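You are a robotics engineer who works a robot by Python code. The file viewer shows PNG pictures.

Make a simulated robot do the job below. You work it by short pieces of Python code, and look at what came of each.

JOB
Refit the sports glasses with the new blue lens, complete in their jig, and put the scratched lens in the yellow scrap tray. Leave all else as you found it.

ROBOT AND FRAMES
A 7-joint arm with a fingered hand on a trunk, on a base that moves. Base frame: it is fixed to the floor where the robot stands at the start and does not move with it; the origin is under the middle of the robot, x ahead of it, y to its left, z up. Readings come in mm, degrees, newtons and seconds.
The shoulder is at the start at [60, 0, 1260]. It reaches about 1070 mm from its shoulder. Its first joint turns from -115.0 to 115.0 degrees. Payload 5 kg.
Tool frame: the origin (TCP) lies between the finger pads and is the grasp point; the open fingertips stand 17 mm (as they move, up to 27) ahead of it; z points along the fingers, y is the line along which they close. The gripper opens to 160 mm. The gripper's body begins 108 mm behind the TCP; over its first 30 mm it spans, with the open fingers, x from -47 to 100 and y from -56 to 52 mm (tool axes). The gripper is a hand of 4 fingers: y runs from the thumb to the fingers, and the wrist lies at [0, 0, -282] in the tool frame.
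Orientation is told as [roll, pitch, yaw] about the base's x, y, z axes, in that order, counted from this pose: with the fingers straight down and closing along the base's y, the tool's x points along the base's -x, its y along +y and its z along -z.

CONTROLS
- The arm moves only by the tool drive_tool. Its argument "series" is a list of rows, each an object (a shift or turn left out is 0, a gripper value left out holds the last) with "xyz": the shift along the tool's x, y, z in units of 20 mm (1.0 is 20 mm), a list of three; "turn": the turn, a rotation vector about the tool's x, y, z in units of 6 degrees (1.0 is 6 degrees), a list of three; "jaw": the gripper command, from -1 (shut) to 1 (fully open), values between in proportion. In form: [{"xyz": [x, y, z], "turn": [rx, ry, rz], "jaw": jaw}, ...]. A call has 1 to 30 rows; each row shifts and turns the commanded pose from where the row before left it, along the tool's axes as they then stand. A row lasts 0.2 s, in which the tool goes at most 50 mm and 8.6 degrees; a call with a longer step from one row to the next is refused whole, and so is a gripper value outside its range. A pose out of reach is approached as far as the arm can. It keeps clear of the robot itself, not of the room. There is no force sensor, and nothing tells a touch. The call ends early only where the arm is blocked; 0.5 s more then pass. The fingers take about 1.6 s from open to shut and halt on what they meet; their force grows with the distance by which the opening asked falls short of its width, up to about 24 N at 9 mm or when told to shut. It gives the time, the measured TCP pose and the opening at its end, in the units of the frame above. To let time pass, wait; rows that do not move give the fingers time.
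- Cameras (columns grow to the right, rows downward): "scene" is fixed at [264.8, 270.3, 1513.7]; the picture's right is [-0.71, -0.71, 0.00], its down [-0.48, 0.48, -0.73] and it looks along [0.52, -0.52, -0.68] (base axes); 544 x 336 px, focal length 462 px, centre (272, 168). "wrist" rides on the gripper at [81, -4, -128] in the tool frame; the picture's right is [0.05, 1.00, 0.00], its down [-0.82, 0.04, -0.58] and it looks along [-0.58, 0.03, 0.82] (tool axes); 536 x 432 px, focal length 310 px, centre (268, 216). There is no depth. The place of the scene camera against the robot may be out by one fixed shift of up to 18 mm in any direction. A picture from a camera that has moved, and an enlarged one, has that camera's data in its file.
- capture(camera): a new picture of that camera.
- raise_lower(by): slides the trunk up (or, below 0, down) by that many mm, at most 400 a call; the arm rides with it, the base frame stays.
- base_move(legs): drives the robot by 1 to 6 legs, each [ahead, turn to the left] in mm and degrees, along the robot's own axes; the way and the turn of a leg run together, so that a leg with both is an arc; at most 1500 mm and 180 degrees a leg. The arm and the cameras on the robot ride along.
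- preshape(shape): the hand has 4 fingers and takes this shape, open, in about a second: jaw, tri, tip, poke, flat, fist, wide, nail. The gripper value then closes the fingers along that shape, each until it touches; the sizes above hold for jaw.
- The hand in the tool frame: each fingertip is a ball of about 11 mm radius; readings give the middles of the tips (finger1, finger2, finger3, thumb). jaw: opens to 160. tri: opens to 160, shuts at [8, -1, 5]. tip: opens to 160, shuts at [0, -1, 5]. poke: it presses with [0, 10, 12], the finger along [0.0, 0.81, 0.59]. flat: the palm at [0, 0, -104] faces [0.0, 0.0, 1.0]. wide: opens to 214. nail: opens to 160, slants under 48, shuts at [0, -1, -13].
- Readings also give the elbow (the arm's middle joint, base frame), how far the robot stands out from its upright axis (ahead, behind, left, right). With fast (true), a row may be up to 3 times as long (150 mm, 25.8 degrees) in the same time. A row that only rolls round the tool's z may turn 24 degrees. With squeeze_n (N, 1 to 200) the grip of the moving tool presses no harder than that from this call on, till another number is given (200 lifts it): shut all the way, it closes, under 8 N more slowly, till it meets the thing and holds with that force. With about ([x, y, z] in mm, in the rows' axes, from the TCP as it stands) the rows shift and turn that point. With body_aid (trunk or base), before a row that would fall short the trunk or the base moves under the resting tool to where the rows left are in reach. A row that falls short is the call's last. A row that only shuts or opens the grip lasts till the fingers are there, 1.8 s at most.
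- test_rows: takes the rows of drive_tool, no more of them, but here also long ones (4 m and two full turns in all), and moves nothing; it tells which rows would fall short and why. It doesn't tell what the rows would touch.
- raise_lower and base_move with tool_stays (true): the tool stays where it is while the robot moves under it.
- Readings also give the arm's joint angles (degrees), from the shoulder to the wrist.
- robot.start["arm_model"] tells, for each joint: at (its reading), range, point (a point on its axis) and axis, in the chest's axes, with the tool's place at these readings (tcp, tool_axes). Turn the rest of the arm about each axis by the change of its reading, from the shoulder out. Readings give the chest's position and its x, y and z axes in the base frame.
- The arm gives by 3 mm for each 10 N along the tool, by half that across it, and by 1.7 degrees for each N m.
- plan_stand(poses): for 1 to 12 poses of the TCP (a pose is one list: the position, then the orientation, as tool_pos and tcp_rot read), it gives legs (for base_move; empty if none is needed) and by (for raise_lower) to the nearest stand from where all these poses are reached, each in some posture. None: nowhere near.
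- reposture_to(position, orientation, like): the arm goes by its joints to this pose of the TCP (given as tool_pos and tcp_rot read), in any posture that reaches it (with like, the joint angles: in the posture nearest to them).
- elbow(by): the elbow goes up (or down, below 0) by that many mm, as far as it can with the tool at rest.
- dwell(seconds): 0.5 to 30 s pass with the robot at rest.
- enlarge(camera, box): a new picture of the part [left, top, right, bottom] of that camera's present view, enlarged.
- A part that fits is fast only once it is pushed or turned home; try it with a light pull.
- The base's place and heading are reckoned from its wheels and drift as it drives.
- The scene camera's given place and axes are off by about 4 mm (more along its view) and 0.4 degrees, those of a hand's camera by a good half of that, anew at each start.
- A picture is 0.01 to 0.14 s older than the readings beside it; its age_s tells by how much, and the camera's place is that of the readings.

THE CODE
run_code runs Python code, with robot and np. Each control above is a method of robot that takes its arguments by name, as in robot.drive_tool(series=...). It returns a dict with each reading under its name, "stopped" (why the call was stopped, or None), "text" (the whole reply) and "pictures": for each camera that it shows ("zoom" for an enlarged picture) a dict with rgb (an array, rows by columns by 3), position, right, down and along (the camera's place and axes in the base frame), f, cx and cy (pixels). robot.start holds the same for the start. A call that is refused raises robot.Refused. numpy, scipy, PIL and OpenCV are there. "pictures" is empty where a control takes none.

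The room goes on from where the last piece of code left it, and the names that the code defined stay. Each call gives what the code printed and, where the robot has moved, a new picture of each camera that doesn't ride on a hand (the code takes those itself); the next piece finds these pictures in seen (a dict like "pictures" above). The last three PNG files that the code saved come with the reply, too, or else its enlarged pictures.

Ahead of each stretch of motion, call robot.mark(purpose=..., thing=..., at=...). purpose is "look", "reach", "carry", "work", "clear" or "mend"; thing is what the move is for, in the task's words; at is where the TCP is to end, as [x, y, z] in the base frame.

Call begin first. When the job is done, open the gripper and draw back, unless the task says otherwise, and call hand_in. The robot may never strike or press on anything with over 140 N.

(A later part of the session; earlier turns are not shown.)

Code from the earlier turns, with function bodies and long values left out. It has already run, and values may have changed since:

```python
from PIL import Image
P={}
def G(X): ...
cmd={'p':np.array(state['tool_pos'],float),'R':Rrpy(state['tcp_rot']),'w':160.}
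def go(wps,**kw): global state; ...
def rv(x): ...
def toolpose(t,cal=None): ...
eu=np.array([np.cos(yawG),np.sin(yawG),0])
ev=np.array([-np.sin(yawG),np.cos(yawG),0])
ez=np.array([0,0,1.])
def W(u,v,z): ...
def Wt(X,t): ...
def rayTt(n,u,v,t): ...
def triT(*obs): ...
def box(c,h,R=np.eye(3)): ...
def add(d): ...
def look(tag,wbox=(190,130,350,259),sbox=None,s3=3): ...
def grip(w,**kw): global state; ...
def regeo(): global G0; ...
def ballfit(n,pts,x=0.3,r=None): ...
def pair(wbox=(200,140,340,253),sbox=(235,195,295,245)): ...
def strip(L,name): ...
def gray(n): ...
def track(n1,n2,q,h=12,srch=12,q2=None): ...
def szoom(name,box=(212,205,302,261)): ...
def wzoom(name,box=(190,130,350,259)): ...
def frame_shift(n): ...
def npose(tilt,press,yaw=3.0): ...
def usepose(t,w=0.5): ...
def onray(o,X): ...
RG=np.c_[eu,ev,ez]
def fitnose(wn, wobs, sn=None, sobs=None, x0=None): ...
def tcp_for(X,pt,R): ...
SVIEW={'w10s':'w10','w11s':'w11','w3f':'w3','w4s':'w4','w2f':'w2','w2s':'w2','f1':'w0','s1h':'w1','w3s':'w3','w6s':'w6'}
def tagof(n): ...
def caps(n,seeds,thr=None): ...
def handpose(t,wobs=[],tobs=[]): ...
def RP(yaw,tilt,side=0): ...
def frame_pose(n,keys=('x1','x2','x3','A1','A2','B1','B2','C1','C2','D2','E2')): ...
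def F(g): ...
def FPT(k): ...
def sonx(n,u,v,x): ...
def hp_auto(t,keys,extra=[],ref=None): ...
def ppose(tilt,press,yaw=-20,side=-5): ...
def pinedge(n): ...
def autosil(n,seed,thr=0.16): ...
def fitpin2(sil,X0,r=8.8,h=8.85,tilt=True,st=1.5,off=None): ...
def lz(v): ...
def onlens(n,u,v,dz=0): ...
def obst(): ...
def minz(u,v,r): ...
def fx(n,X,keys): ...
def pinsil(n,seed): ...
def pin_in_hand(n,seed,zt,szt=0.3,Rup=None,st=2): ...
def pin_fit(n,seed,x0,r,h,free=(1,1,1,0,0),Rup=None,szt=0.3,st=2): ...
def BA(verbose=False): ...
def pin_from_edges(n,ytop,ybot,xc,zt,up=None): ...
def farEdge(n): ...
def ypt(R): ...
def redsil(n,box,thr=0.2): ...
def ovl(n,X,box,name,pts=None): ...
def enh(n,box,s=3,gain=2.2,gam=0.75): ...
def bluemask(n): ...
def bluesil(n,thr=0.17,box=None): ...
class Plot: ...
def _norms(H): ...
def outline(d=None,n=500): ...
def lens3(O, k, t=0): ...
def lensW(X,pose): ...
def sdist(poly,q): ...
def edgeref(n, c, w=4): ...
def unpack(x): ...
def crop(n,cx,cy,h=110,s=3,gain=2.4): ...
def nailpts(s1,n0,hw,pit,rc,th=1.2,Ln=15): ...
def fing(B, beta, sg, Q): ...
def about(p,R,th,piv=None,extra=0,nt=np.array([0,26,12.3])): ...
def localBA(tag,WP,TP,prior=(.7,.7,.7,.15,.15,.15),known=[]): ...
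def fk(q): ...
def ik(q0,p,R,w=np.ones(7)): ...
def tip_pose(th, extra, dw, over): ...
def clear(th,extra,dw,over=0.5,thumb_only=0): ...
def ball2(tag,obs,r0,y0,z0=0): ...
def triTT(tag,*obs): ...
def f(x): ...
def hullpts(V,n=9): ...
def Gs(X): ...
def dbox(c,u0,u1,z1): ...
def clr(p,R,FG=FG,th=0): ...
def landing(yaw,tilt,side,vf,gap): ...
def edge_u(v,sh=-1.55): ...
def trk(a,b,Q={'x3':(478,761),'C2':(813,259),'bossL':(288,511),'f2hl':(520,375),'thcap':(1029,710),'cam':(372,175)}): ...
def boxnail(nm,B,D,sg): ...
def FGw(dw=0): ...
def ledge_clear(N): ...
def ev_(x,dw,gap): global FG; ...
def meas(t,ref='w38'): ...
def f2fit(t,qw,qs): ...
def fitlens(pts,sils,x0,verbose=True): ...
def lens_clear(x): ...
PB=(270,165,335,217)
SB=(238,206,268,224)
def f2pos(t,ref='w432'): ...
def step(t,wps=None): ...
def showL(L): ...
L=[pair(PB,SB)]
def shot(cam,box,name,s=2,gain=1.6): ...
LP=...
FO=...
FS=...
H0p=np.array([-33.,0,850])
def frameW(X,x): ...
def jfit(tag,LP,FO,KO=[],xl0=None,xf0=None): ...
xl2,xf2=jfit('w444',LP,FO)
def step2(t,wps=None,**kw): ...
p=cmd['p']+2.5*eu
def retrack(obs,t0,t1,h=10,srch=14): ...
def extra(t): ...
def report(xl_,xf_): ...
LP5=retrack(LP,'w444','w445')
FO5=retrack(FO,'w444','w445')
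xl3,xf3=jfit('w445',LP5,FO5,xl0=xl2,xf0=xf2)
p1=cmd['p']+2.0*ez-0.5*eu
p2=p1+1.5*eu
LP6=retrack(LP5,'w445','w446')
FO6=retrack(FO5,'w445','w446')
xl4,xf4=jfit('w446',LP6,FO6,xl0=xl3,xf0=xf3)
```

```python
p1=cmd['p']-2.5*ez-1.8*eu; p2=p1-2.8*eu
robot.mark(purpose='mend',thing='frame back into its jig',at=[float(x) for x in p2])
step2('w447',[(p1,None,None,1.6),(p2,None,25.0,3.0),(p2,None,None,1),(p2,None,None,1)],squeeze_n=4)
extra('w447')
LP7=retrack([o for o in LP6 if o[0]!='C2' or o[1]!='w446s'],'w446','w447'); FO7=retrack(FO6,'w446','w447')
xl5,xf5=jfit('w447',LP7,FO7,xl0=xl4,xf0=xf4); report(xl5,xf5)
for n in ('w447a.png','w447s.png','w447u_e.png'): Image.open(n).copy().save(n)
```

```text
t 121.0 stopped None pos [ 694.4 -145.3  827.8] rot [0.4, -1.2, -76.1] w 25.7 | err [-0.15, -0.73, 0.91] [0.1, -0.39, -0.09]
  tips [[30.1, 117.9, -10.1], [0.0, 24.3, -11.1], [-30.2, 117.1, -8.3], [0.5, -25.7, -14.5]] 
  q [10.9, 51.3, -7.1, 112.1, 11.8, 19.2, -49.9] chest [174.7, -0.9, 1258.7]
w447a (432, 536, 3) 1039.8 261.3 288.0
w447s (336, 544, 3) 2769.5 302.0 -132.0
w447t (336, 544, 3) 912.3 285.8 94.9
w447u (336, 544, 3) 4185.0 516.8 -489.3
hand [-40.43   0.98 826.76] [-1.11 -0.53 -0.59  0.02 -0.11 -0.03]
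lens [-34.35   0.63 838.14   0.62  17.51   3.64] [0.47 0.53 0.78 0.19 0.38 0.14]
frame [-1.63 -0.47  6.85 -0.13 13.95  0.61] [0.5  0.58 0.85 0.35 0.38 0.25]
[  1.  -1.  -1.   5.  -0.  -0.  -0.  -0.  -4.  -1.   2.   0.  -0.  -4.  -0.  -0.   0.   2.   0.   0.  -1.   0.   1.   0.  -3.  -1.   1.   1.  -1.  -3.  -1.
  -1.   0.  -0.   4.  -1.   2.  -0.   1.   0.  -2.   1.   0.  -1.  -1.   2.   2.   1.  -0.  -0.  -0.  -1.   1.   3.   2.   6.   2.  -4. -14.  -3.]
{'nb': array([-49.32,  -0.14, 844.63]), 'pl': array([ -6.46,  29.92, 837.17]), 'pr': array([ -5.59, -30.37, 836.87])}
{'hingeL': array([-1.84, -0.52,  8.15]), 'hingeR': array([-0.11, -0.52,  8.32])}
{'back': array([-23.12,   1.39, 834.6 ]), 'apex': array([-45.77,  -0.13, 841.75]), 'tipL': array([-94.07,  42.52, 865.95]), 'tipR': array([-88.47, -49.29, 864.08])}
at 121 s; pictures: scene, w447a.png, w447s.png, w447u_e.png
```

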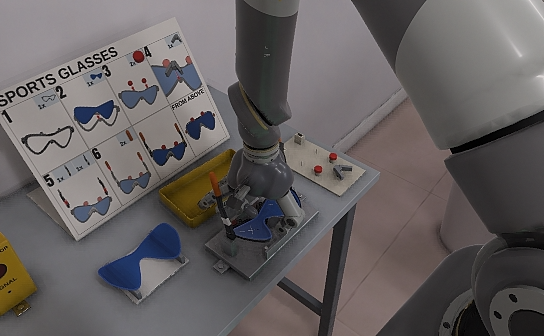

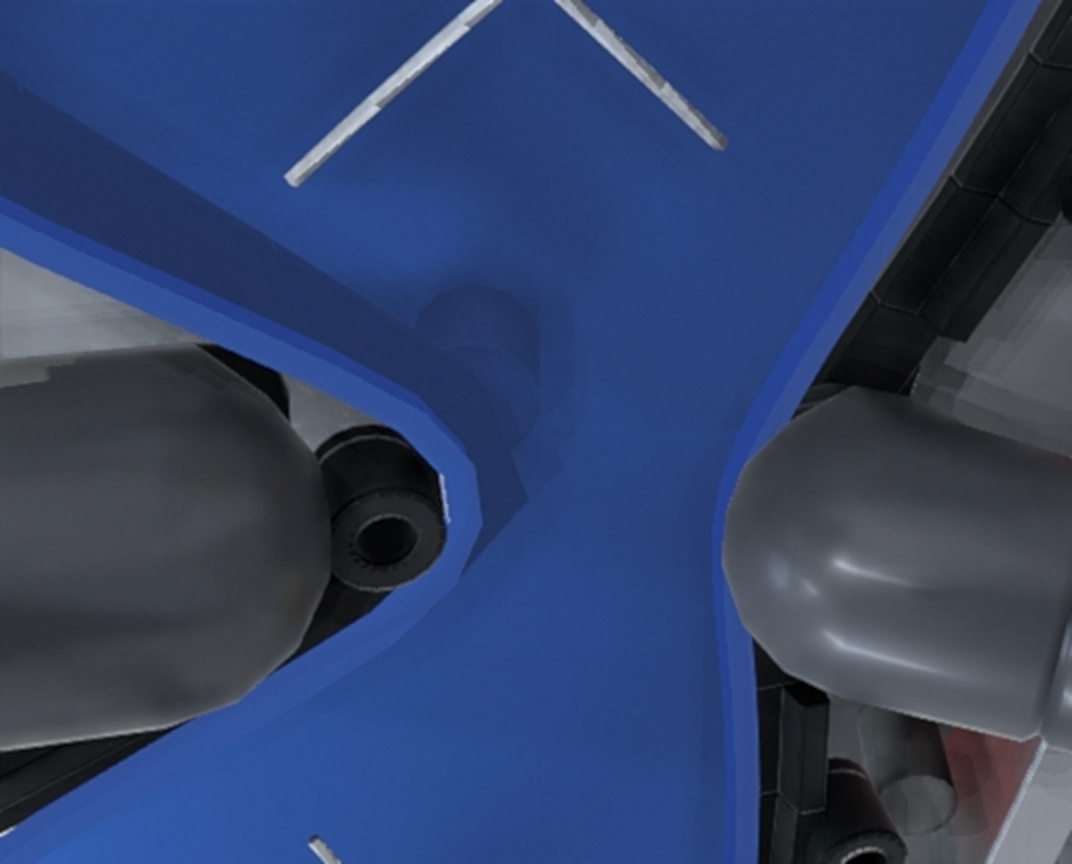

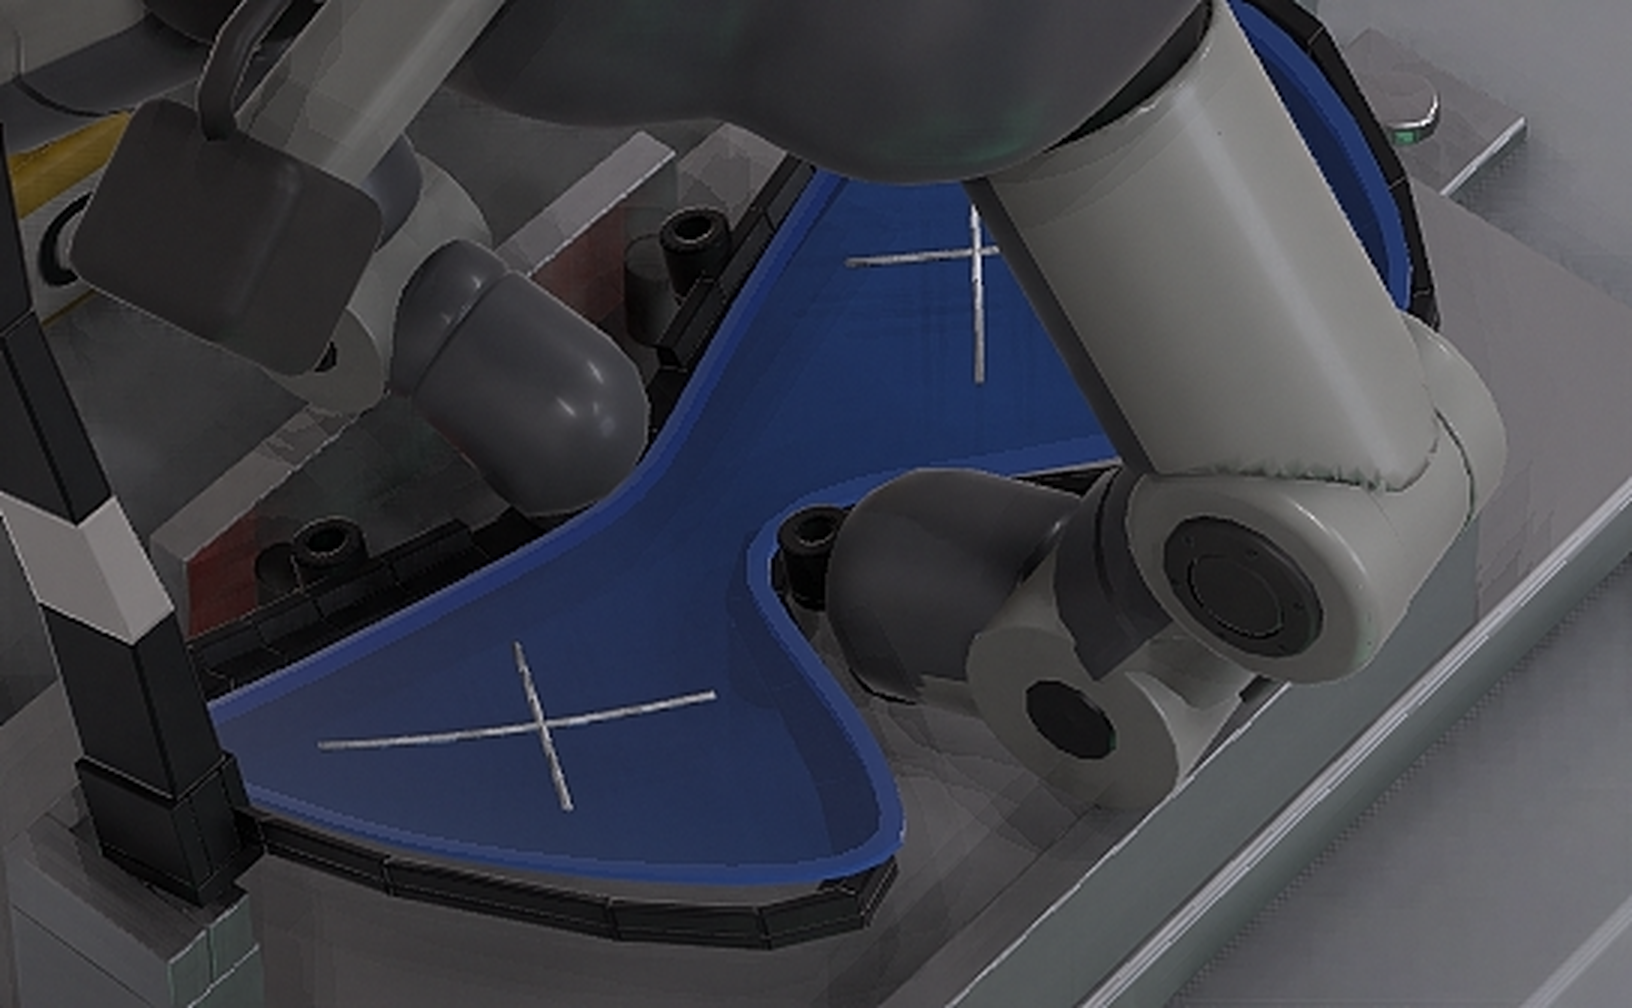

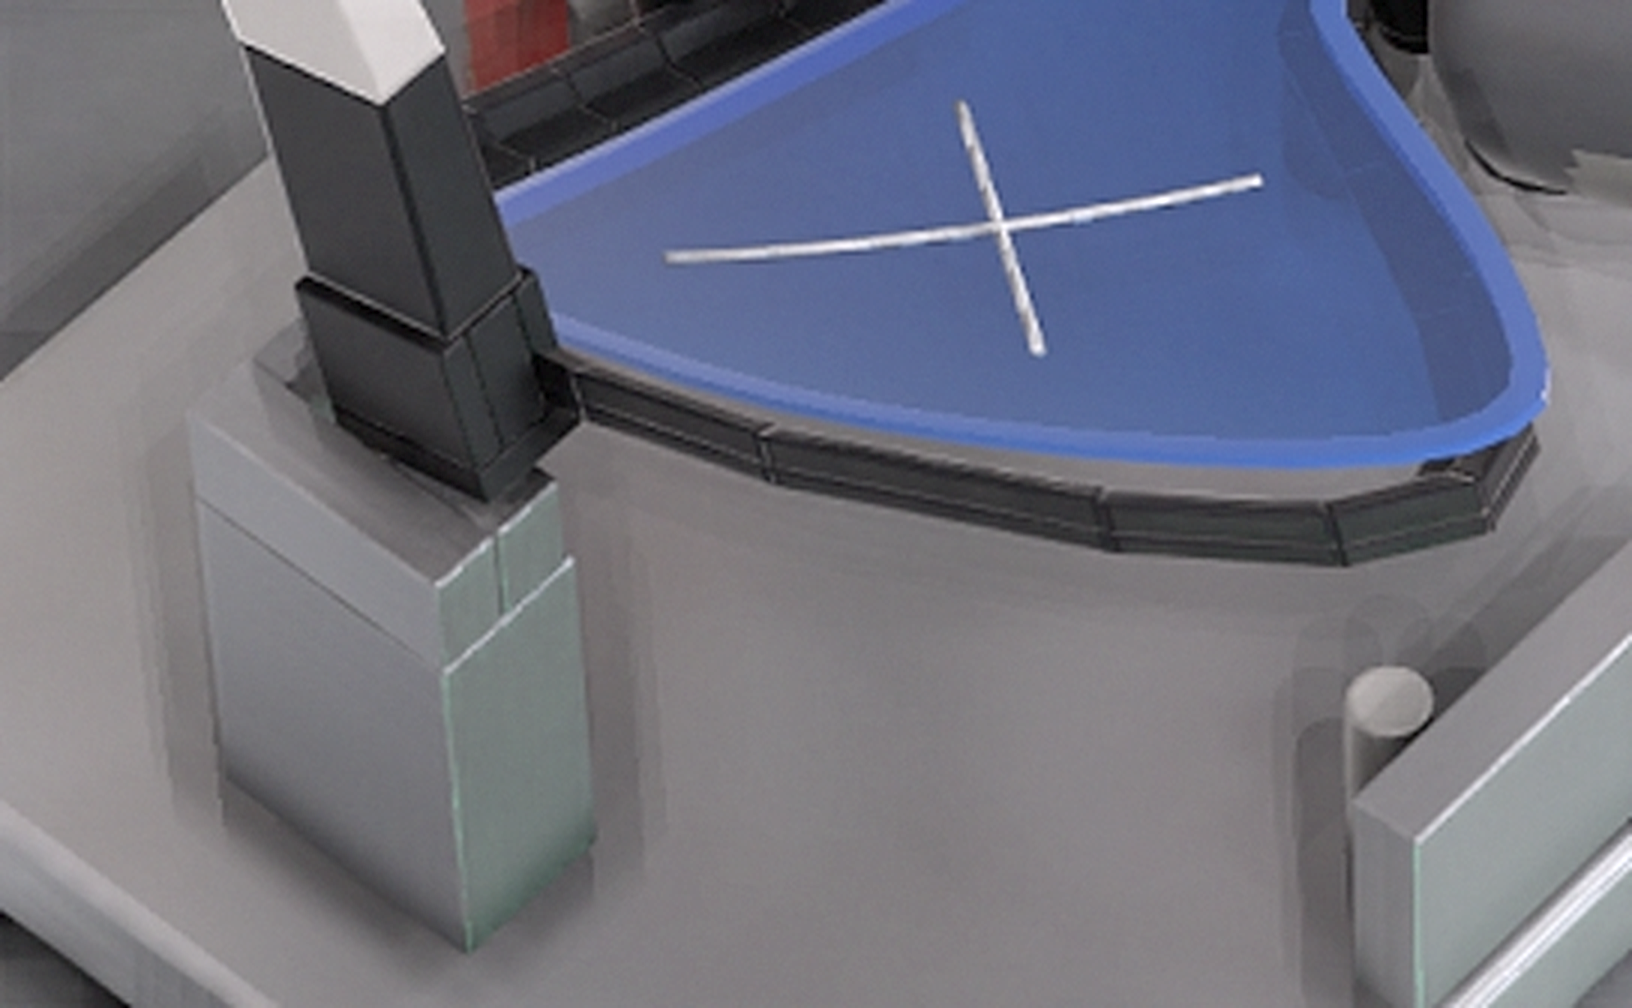

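```python
def frameT(x):
    # world rigid transform (Q,t) of the frame from its seated pose
    Q=RG@rv(np.array(x[3:6],float))@RG.T; c=W(*H0p); t=c+RG@np.array(x[:3],float)-Q@c
    return Q,t
def carry_frame(x0,x1,p,R):
    Q0,t0=frameT(x0); Q1,t1=frameT(x1); Q=Q1@Q0.T
    return Q@(p-t0)+t1,Q@R
xa=np.array([-2.3,-0.3,8.6,-0.1,12.4,0.2]); xb=np.array([0.7,0.0,7.5,0,10.8,0])
for x in (xf5,xa,xb):
    p,R=carry_frame(xf5,x,cmd['p'],cmd['R'])
    ph,Rh=carry_frame(xf5,x,*toolpose('w447'))
    print(G(p),ypt(R),'pin edge',G(frameW([3.5,30,829],x)),'hinge f',G(frameW([-39,80,852],x))-[-39,80,852],'b',G(frameW([-27,80,852],x))-[-27,80,852],'DIP',G(ph+Rh@[0,-48.3,-25.5]))
pa,Ra=carry_frame(xf5,xa,cmd['p'],cmd['R']); pb,Rb=carry_frame(xf5,xb,cmd['p'],cmd['R'])
robot.mark(purpose='mend',thing='frame back into its jig',at=[float(x) for x in pb])
def obs_step(t0,t1,wps,LPo,FOo,xl0,xf0,**kw):
    step2(t1,wps,**kw); extra(t1)
    a=retrack(LPo,t0,t1); b=retrack(FOo,t0,t1)
    xl_,xf_=jfit(t1,a,b,xl0=xl0,xf0=xf0); report(xl_,xf_)
    for n in (t1+'a.png',t1+'s.png',t1+'u_e.png'): Image.open(n).copy().save(n)
    return a,b,xl_,xf_
LP8,FO8,xl6,xf6=obs_step('w447','w448',[(pa+0.5*ez,Ra,None,1.5),(pb+0.3*ez,Rb,None,1.8)],LP7,[o for o in FO7 if o[0]!='tr'],xl5,xf5)
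```

```text
[-39.18   1.78 826.89] [ 9.  -0.  -1.2] pin edge [ -4.6   29.83 827.64] hinge f [-1.84 -0.52  8.15] b [-2.2  -0.4   5.26] DIP [-88.36  -6.   851.99]
[-39.02   1.97 828.53] [ 8.6  1.5 -1.4] pin edge [ -4.27  29.78 830.21] hinge f [-2.02 -0.32  9.73] b [-2.3  -0.28  7.16] DIP [-88.92  -5.46 852.3 ]
[-35.17   2.32 827.34] [ 8.3  3.1 -1.6] pin edge [ -0.38  30.   830.03] hinge f [ 1.18 -0.    8.59] b [0.97 0.   6.34] DIP [-85.74  -4.95 849.69]
t 122.5 stopped None pos [ 695.9 -144.9  826.9] rot [2.9, -1.5, -76.6] w 25.6 | err [-2.59, -1.23, -0.74] [0.04, 0.24, 0.09]
  tips [[30.5, 122.8, -13.6], [0.3, 20.6, -11.2], [-30.4, 124.6, -15.4], [0.5, -25.7, -14.5]] 
  q [13.3, 50.6, -4.8, 113.6, 13.4, 15.4, -50.0] chest [174.3, -1.1, 1258.7]
w448a (432, 536, 3) 1039.8 261.3 288.0
w448s (336, 544, 3) 2769.5 302.0 -132.0
w448t (336, 544, 3) 912.3 285.8 94.9
w448u (336, 544, 3) 4185.0 516.8 -489.3
lost tl w447t 0.65
hand [-37.07   1.42 827.13] [-0.52 -0.45 -0.14 -0.03 -0.08 -0.03]
lens [-33.28   1.21 839.73   0.12  14.86   3.43] [0.42 0.48 0.69 0.2  0.39 0.13]
frame [-0.68  0.42  7.09 -0.21 14.77 -0.13] [0.45 0.56 0.79 0.46 0.46 0.29]
[ 2. -1. -1.  5. -0. -1.  0.  0. -4. -1.  1.  1. -0. -4.  1.  1.  1.  2. -1.  2. -1.  0.  2. -0. -4. -1.  1.  1. -2. -4.  1.  2. -0.  1.  3. -1.  1. -0.  0.
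 -0. -2. -0.  0. -1.  0. -1.  0.  1. -0.  1. -0. -0.  2.  2.  1.  4.]
{'nb': array([-48.54,   0.9 , 845.08]), 'pl': array([ -5.41,  30.39, 836.91]), 'pr': array([ -5.3 , -29.91, 836.79])}
{'hingeL': array([0.16, 0.44, 8.24]), 'hingeR': array([-0.11,  0.44,  8.87])}
{'back': array([-21.89,   1.91, 836.7 ]), 'apex': array([-44.85,   0.5 , 842.8 ]), 'tipL': array([-94.1 ,  43.46, 864.41]), 'tipR': array([-88.69, -48.37, 863.51])}
at 123 s; pictures: scene, w448a.png, w448s.png, w448u_e.png
```

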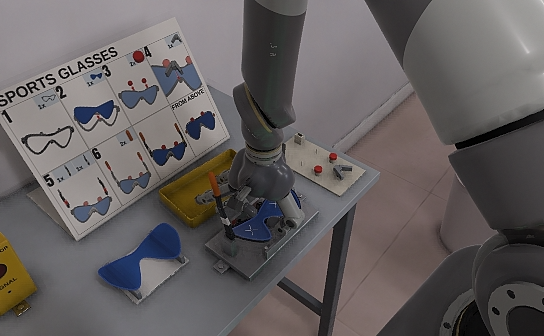

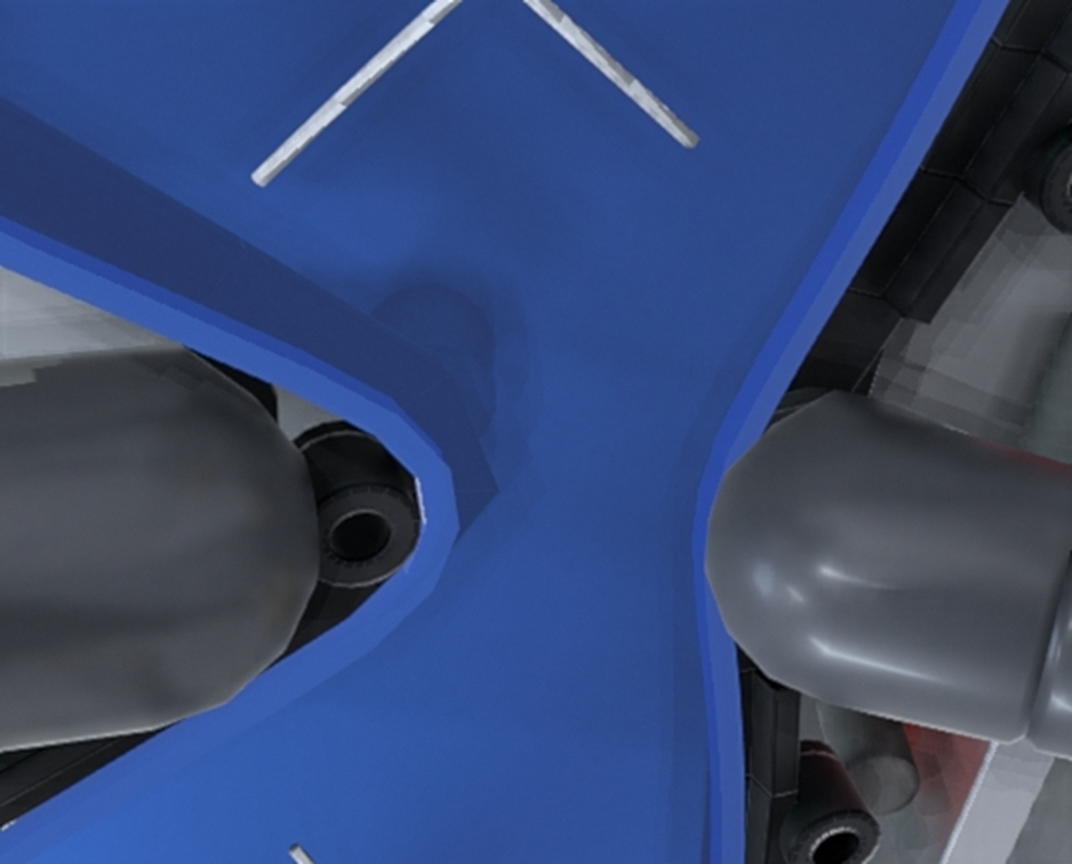

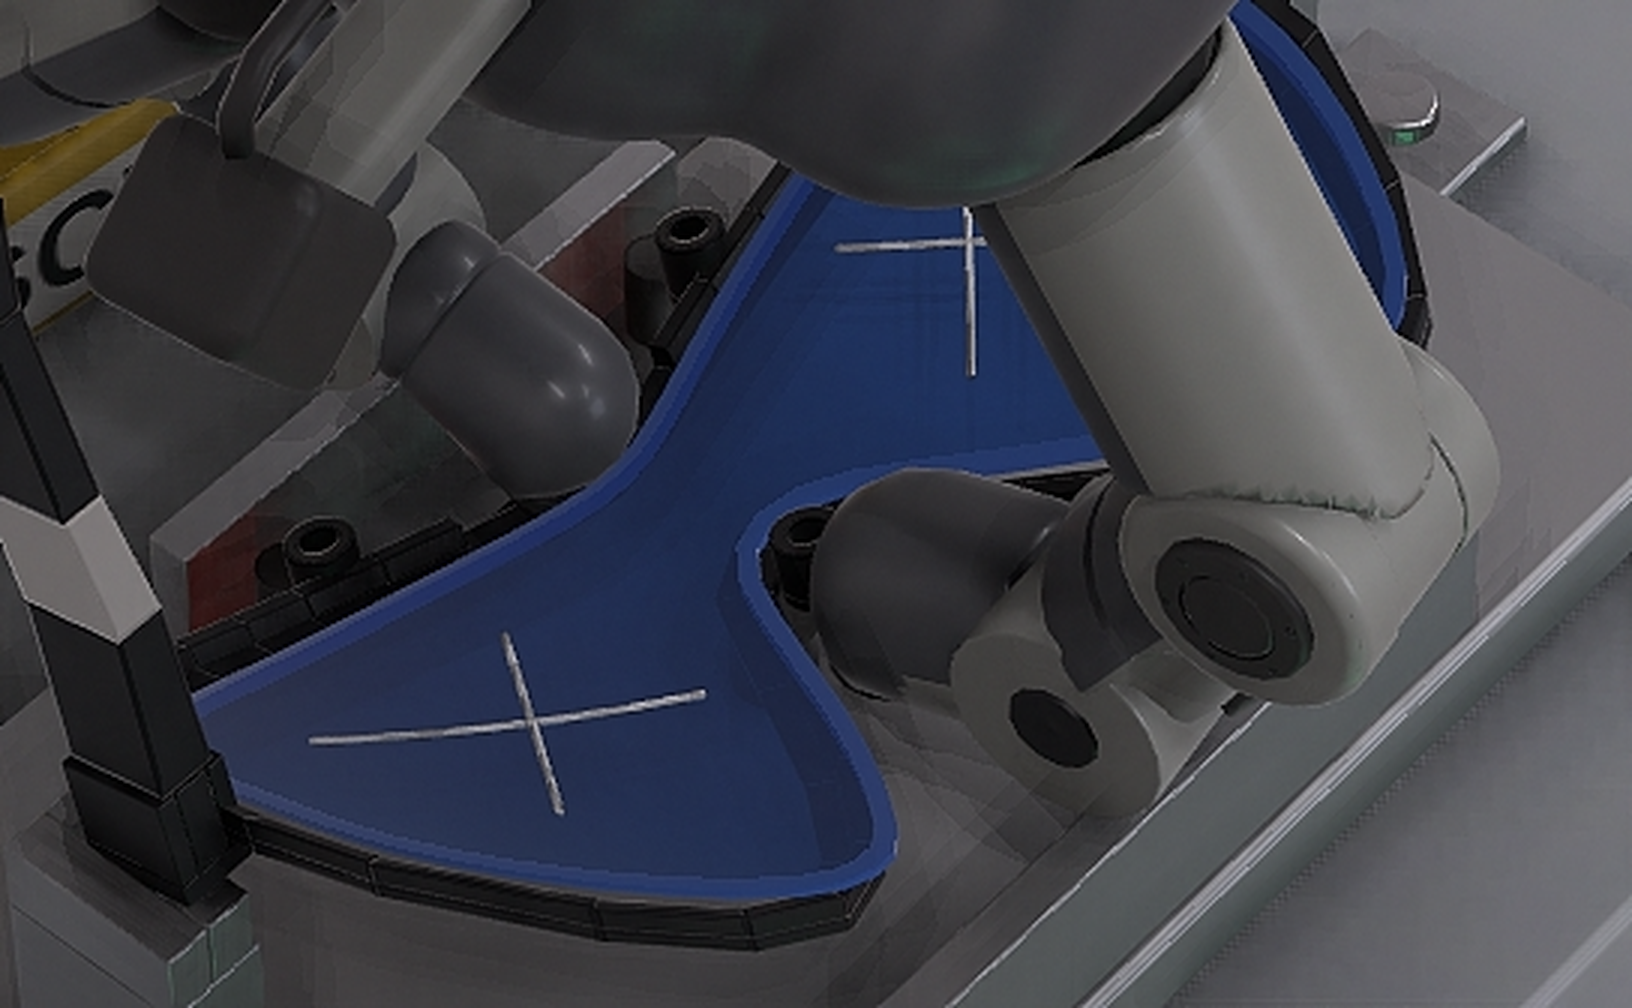

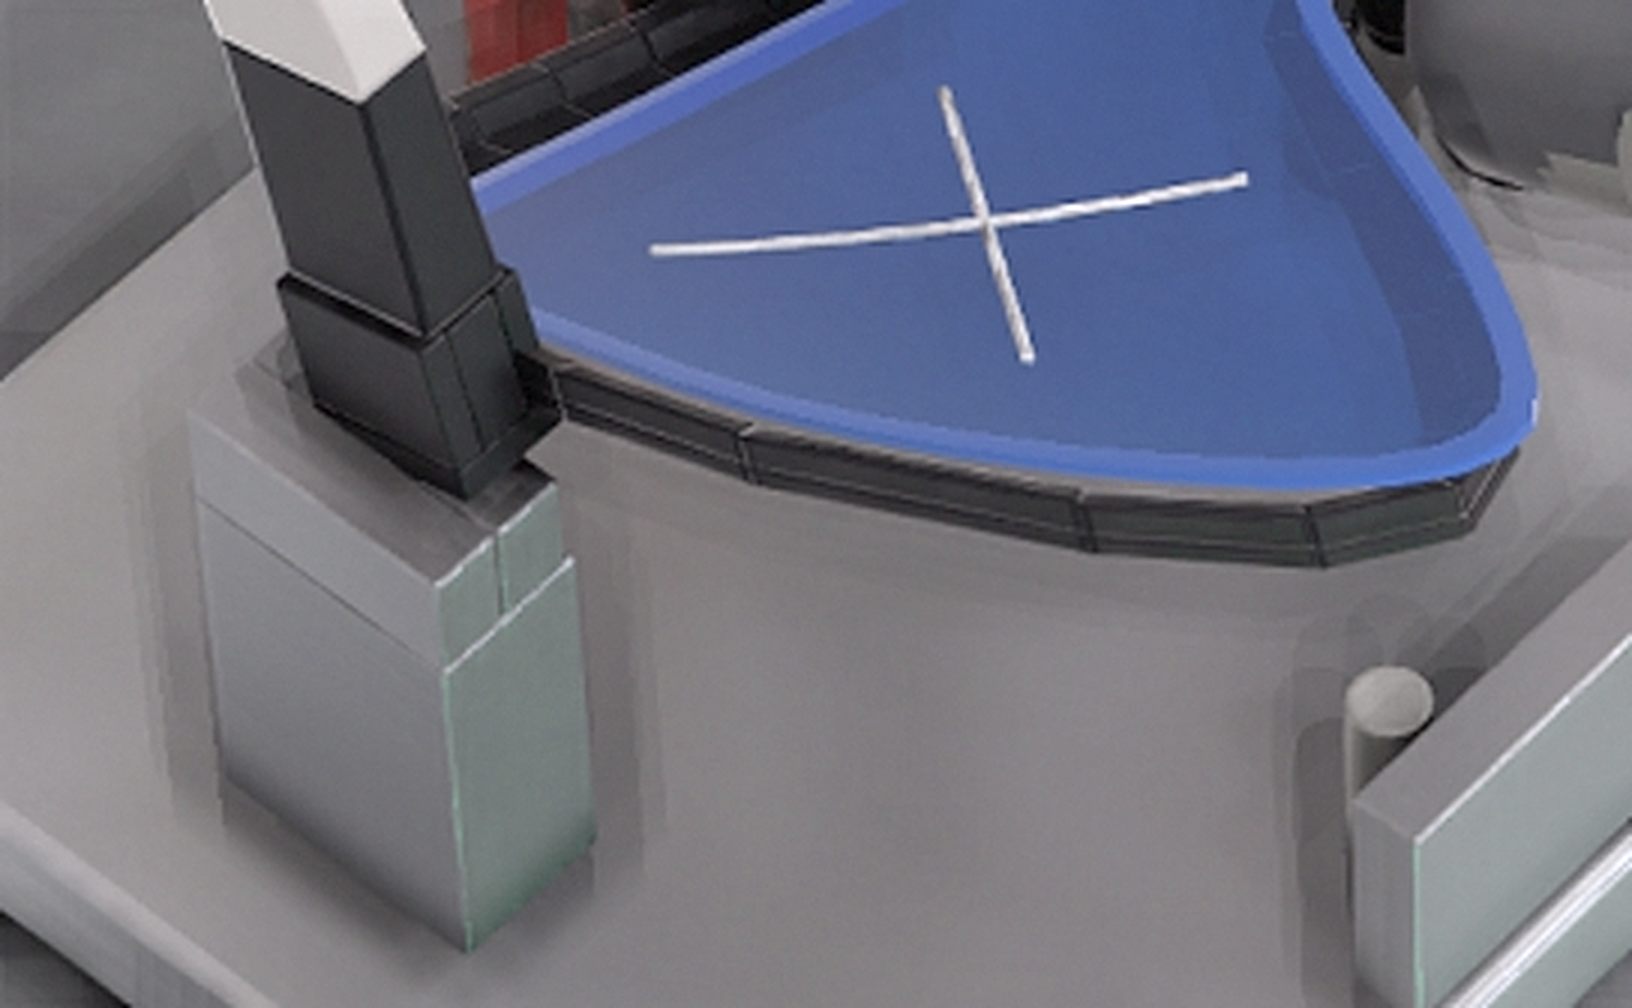

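```python
ph,Rh=toolpose('w448')
DIPw=ph+Rh@np.array([0,-48.3,-25.5]); print(G(DIPw))
piv=cmd['p']+cmd['R']@np.array([0,-48.3,-25.5])
def rot_about(p,R,piv,deg,axis):
    Q=rv(deg*np.array(axis)); return piv+Q@(p-piv),Q@R
p1,R1=rot_about(cmd['p'],cmd['R'],piv,-2.2,ev)
print(G(p1),ypt(R1))
robot.mark(purpose='work',thing='scratched lens',at=[float(x) for x in p1])
pm,Rm_=rot_about(cmd['p'],cmd['R'],piv,-1.1,ev)
FO8b=FO8+[('tl','w448t',504,318)][:0]
LP9,FO9,xl7,xf7=obs_step('w448','w449',[(pm,Rm_,None,3),(p1,R1,None,3)],LP8,FO8b,xl6,xf6)
```

```text
[-86.24  -5.12 849.99]
[-34.33   2.32 829.55] [ 8.2  5.3 -1.9]
t 123.4 stopped None pos [ 697.  -144.3  828.7] rot [4.7, -1.8, -77.0] w 25.8 | err [-2.33, -0.7, -0.85] [-0.02, 0.61, -0.26]
  tips [[30.5, 122.8, -13.6], [-0.1, 22.6, -12.2], [-30.4, 124.6, -15.4], [0.5, -25.7, -14.5]] 
  q [15.2, 49.9, -3.0, 115.3, 14.5, 11.8, -50.1] chest [174.4, -0.6, 1258.7]
w449a (432, 536, 3) 1039.8 261.3 288.0
w449s (336, 544, 3) 2769.5 302.0 -132.0
w449t (336, 544, 3) 912.3 285.8 94.9
w449u (336, 544, 3) 4185.0 516.8 -489.3
hand [-36.62   1.41 828.92] [-1.04 -0.76 -0.2  -0.04 -0.08 -0.04]
lens [-32.59   1.22 841.44  -0.06  13.3    3.09] [0.46 0.52 0.76 0.24 0.41 0.14]
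frame [-0.15  0.58  7.33 -0.32 15.55 -0.29] [0.49 0.6  0.86 0.46 0.45 0.29]
[  2.   0.   0.   4.  -1.  -2.   1.   0.  -4.  -2.   1.   3.  -1. -55.   1.   1.  -1.   1.  -0.   2.  -0.  -1.   2.   0.  -4.  -1.   1.   0.   1.  -0.   1.
   2.  -3.   1.   2.  -2.   1.  -1.   0.  -0.  -3.  -0.   1.  -1.   0.  -0.   0.   1.  -0.   1.  -0.  -0.   2.   2.   1.   4.]
{'nb': array([-48.17,   1.08, 845.52]), 'pl': array([ -5.08,  30.44, 836.71]), 'pr': array([ -5.13, -29.86, 836.71])}
{'hingeL': array([0.95, 0.63, 8.37]), 'hingeR': array([0.25, 0.63, 9.35])}
{'back': array([-21.13,   1.85, 838.73]), 'apex': array([-44.25,   0.58, 844.2 ]), 'tipL': array([-93.83,  43.89, 864.32]), 'tipR': array([-88.91, -47.98, 863.85])}
at 123 s; pictures: scene, w449a.png, w449s.png, w449u_e.png
```

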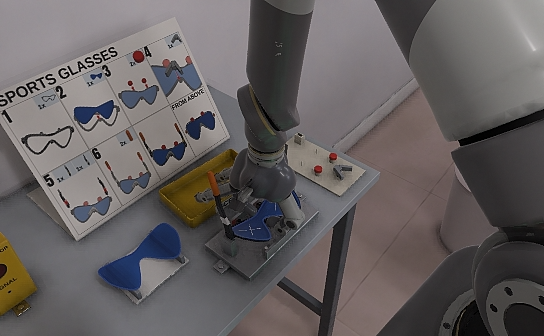

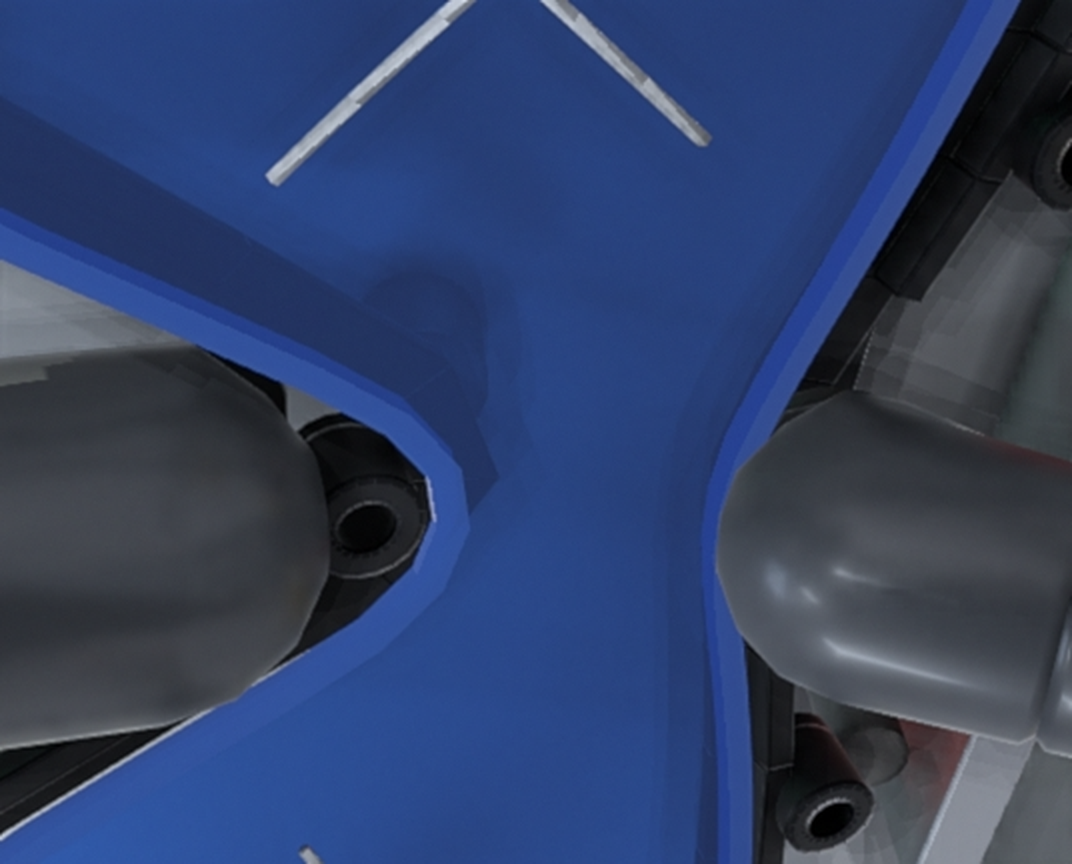

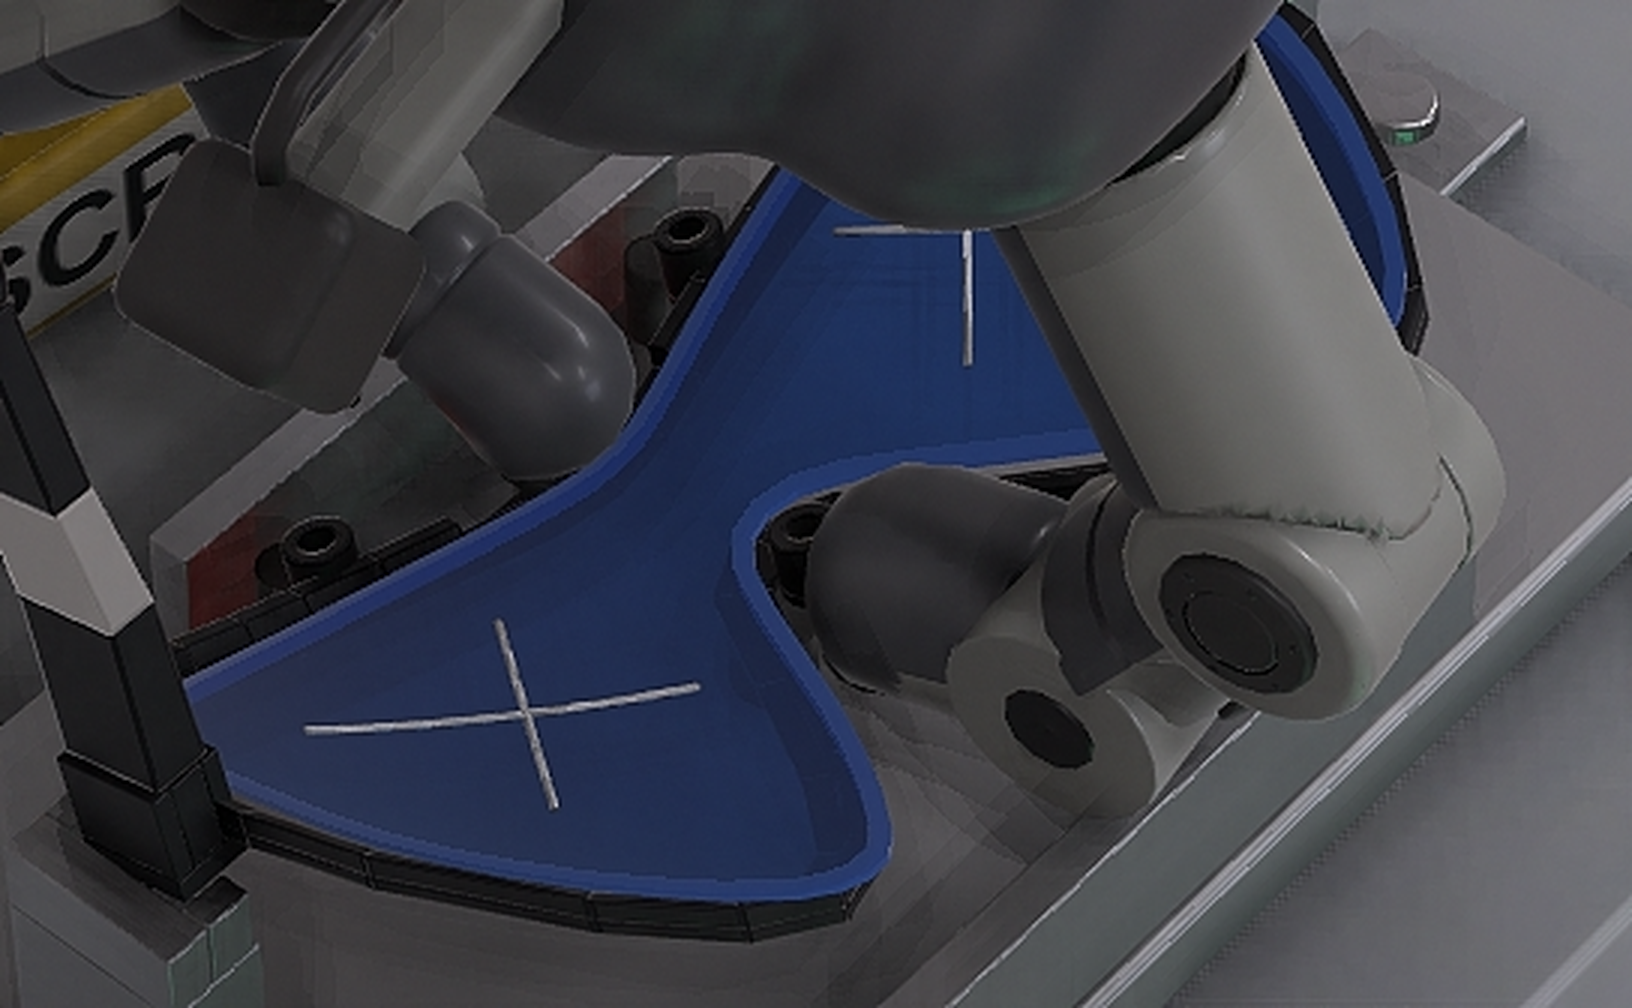

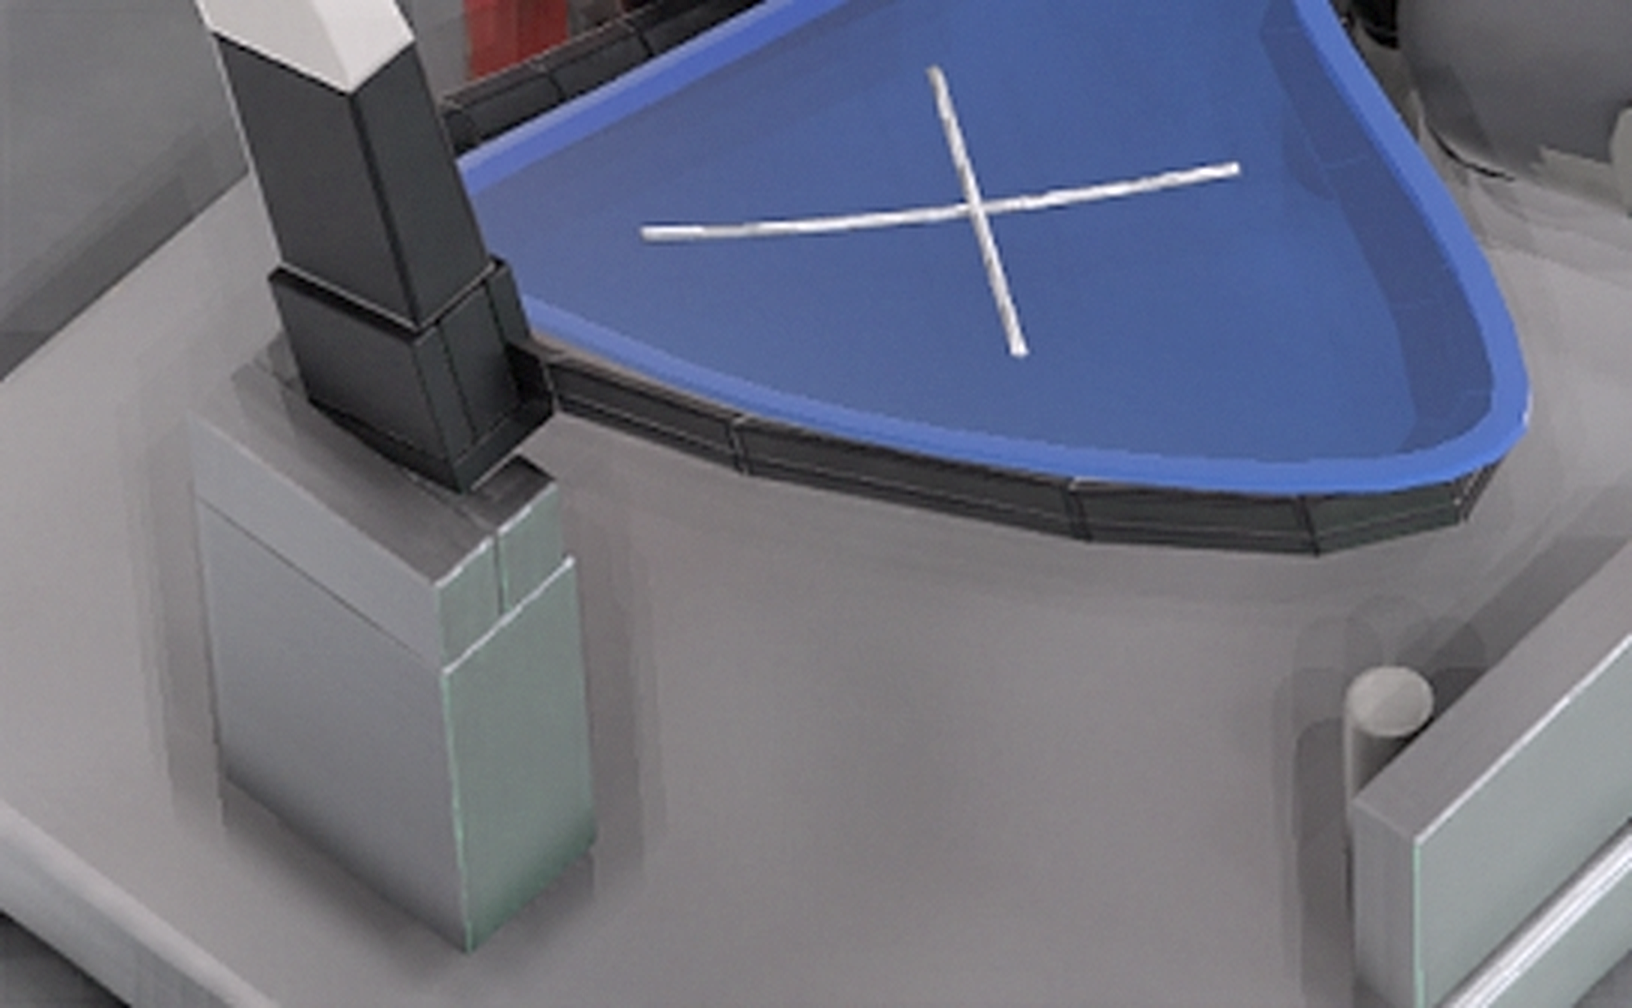

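```python
p1,R1=rot_about(cmd['p'],cmd['R'],piv,-2.6,ev)
pm,Rm_=rot_about(cmd['p'],cmd['R'],piv,-1.3,ev)
robot.mark(purpose='work',thing='scratched lens',at=[float(x) for x in p1])
LP9=[o for o in LP9 if not(o[0]=='x2' and o[1].endswith('s'))]
LP10,FO10,xl8,xf8=obs_step('w449','w450',[(pm,Rm_,None,3),(p1,R1,None,3)],LP9,FO9,xl7,xf7)
```

```text
t 124.2 stopped None pos [ 697.6 -145.   832.1] rot [7.4, -2.2, -76.9] w 24.9 | err [-2.63, -1.48, 0.26] [-0.03, 0.48, -0.06]
  tips [[30.5, 122.8, -13.6], [-0.1, 22.6, -12.2], [-30.4, 124.6, -15.4], [-0.2, -24.6, -14.4]] 
  q [18.5, 49.1, 0.1, 117.2, 15.5, 7.5, -50.6] chest [174.0, -0.8, 1261.3]
w450a (432, 536, 3) 1039.8 261.3 288.0
w450s (336, 544, 3) 2769.5 302.0 -132.0
w450t (336, 544, 3) 912.3 285.8 94.9
w450u (336, 544, 3) 4185.0 516.8 -489.3
lost nb w449a 0.61
hand [-35.36   1.16 831.85] [-0.51 -0.59 -0.12 -0.09 -0.08 -0.01]
lens [-33.     0.92 844.06  -0.91   9.62   3.26] [0.45 0.52 0.73 0.23 0.41 0.16]
frame [ 1.01 -0.16  4.9  -0.98 14.9  -0.9 ] [1.33 1.38 2.2  0.55 0.54 0.35]
[ 2.  1. -1.  2.  1. -2. -0. -1. -5. -2.  1. -0.  1.  1. -1.  1. -1.  2.  0. -1.  2. -0. -3. -1.  0.  0.  1. -0.  3.  5. -2.  1.  2. -2.  1. -1. -0. -0. -4.
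 -1.  1. -1.  2. -0. -2.  2.  1.  1.  3.  3.  1.  2.]
{'nb': array([-46.87,   0.31, 842.92]), 'pl': array([ -3.42,  29.18, 834.22]), 'pr': array([ -4.01, -31.12, 835.  ])}
{'hingeL': array([ 2.79, -0.04,  4.86]), 'hingeR': array([ 0.66, -0.  ,  7.9 ])}
{'back': array([-21.39,   1.57, 842.08]), 'apex': array([-44.82,   0.26, 846.07]), 'tipL': array([-95.77,  43.57, 862.39]), 'tipR': array([-90.45, -48.27, 863.42])}
at 124 s; pictures: scene, w450a.png, w450s.png, w450u_e.png
```

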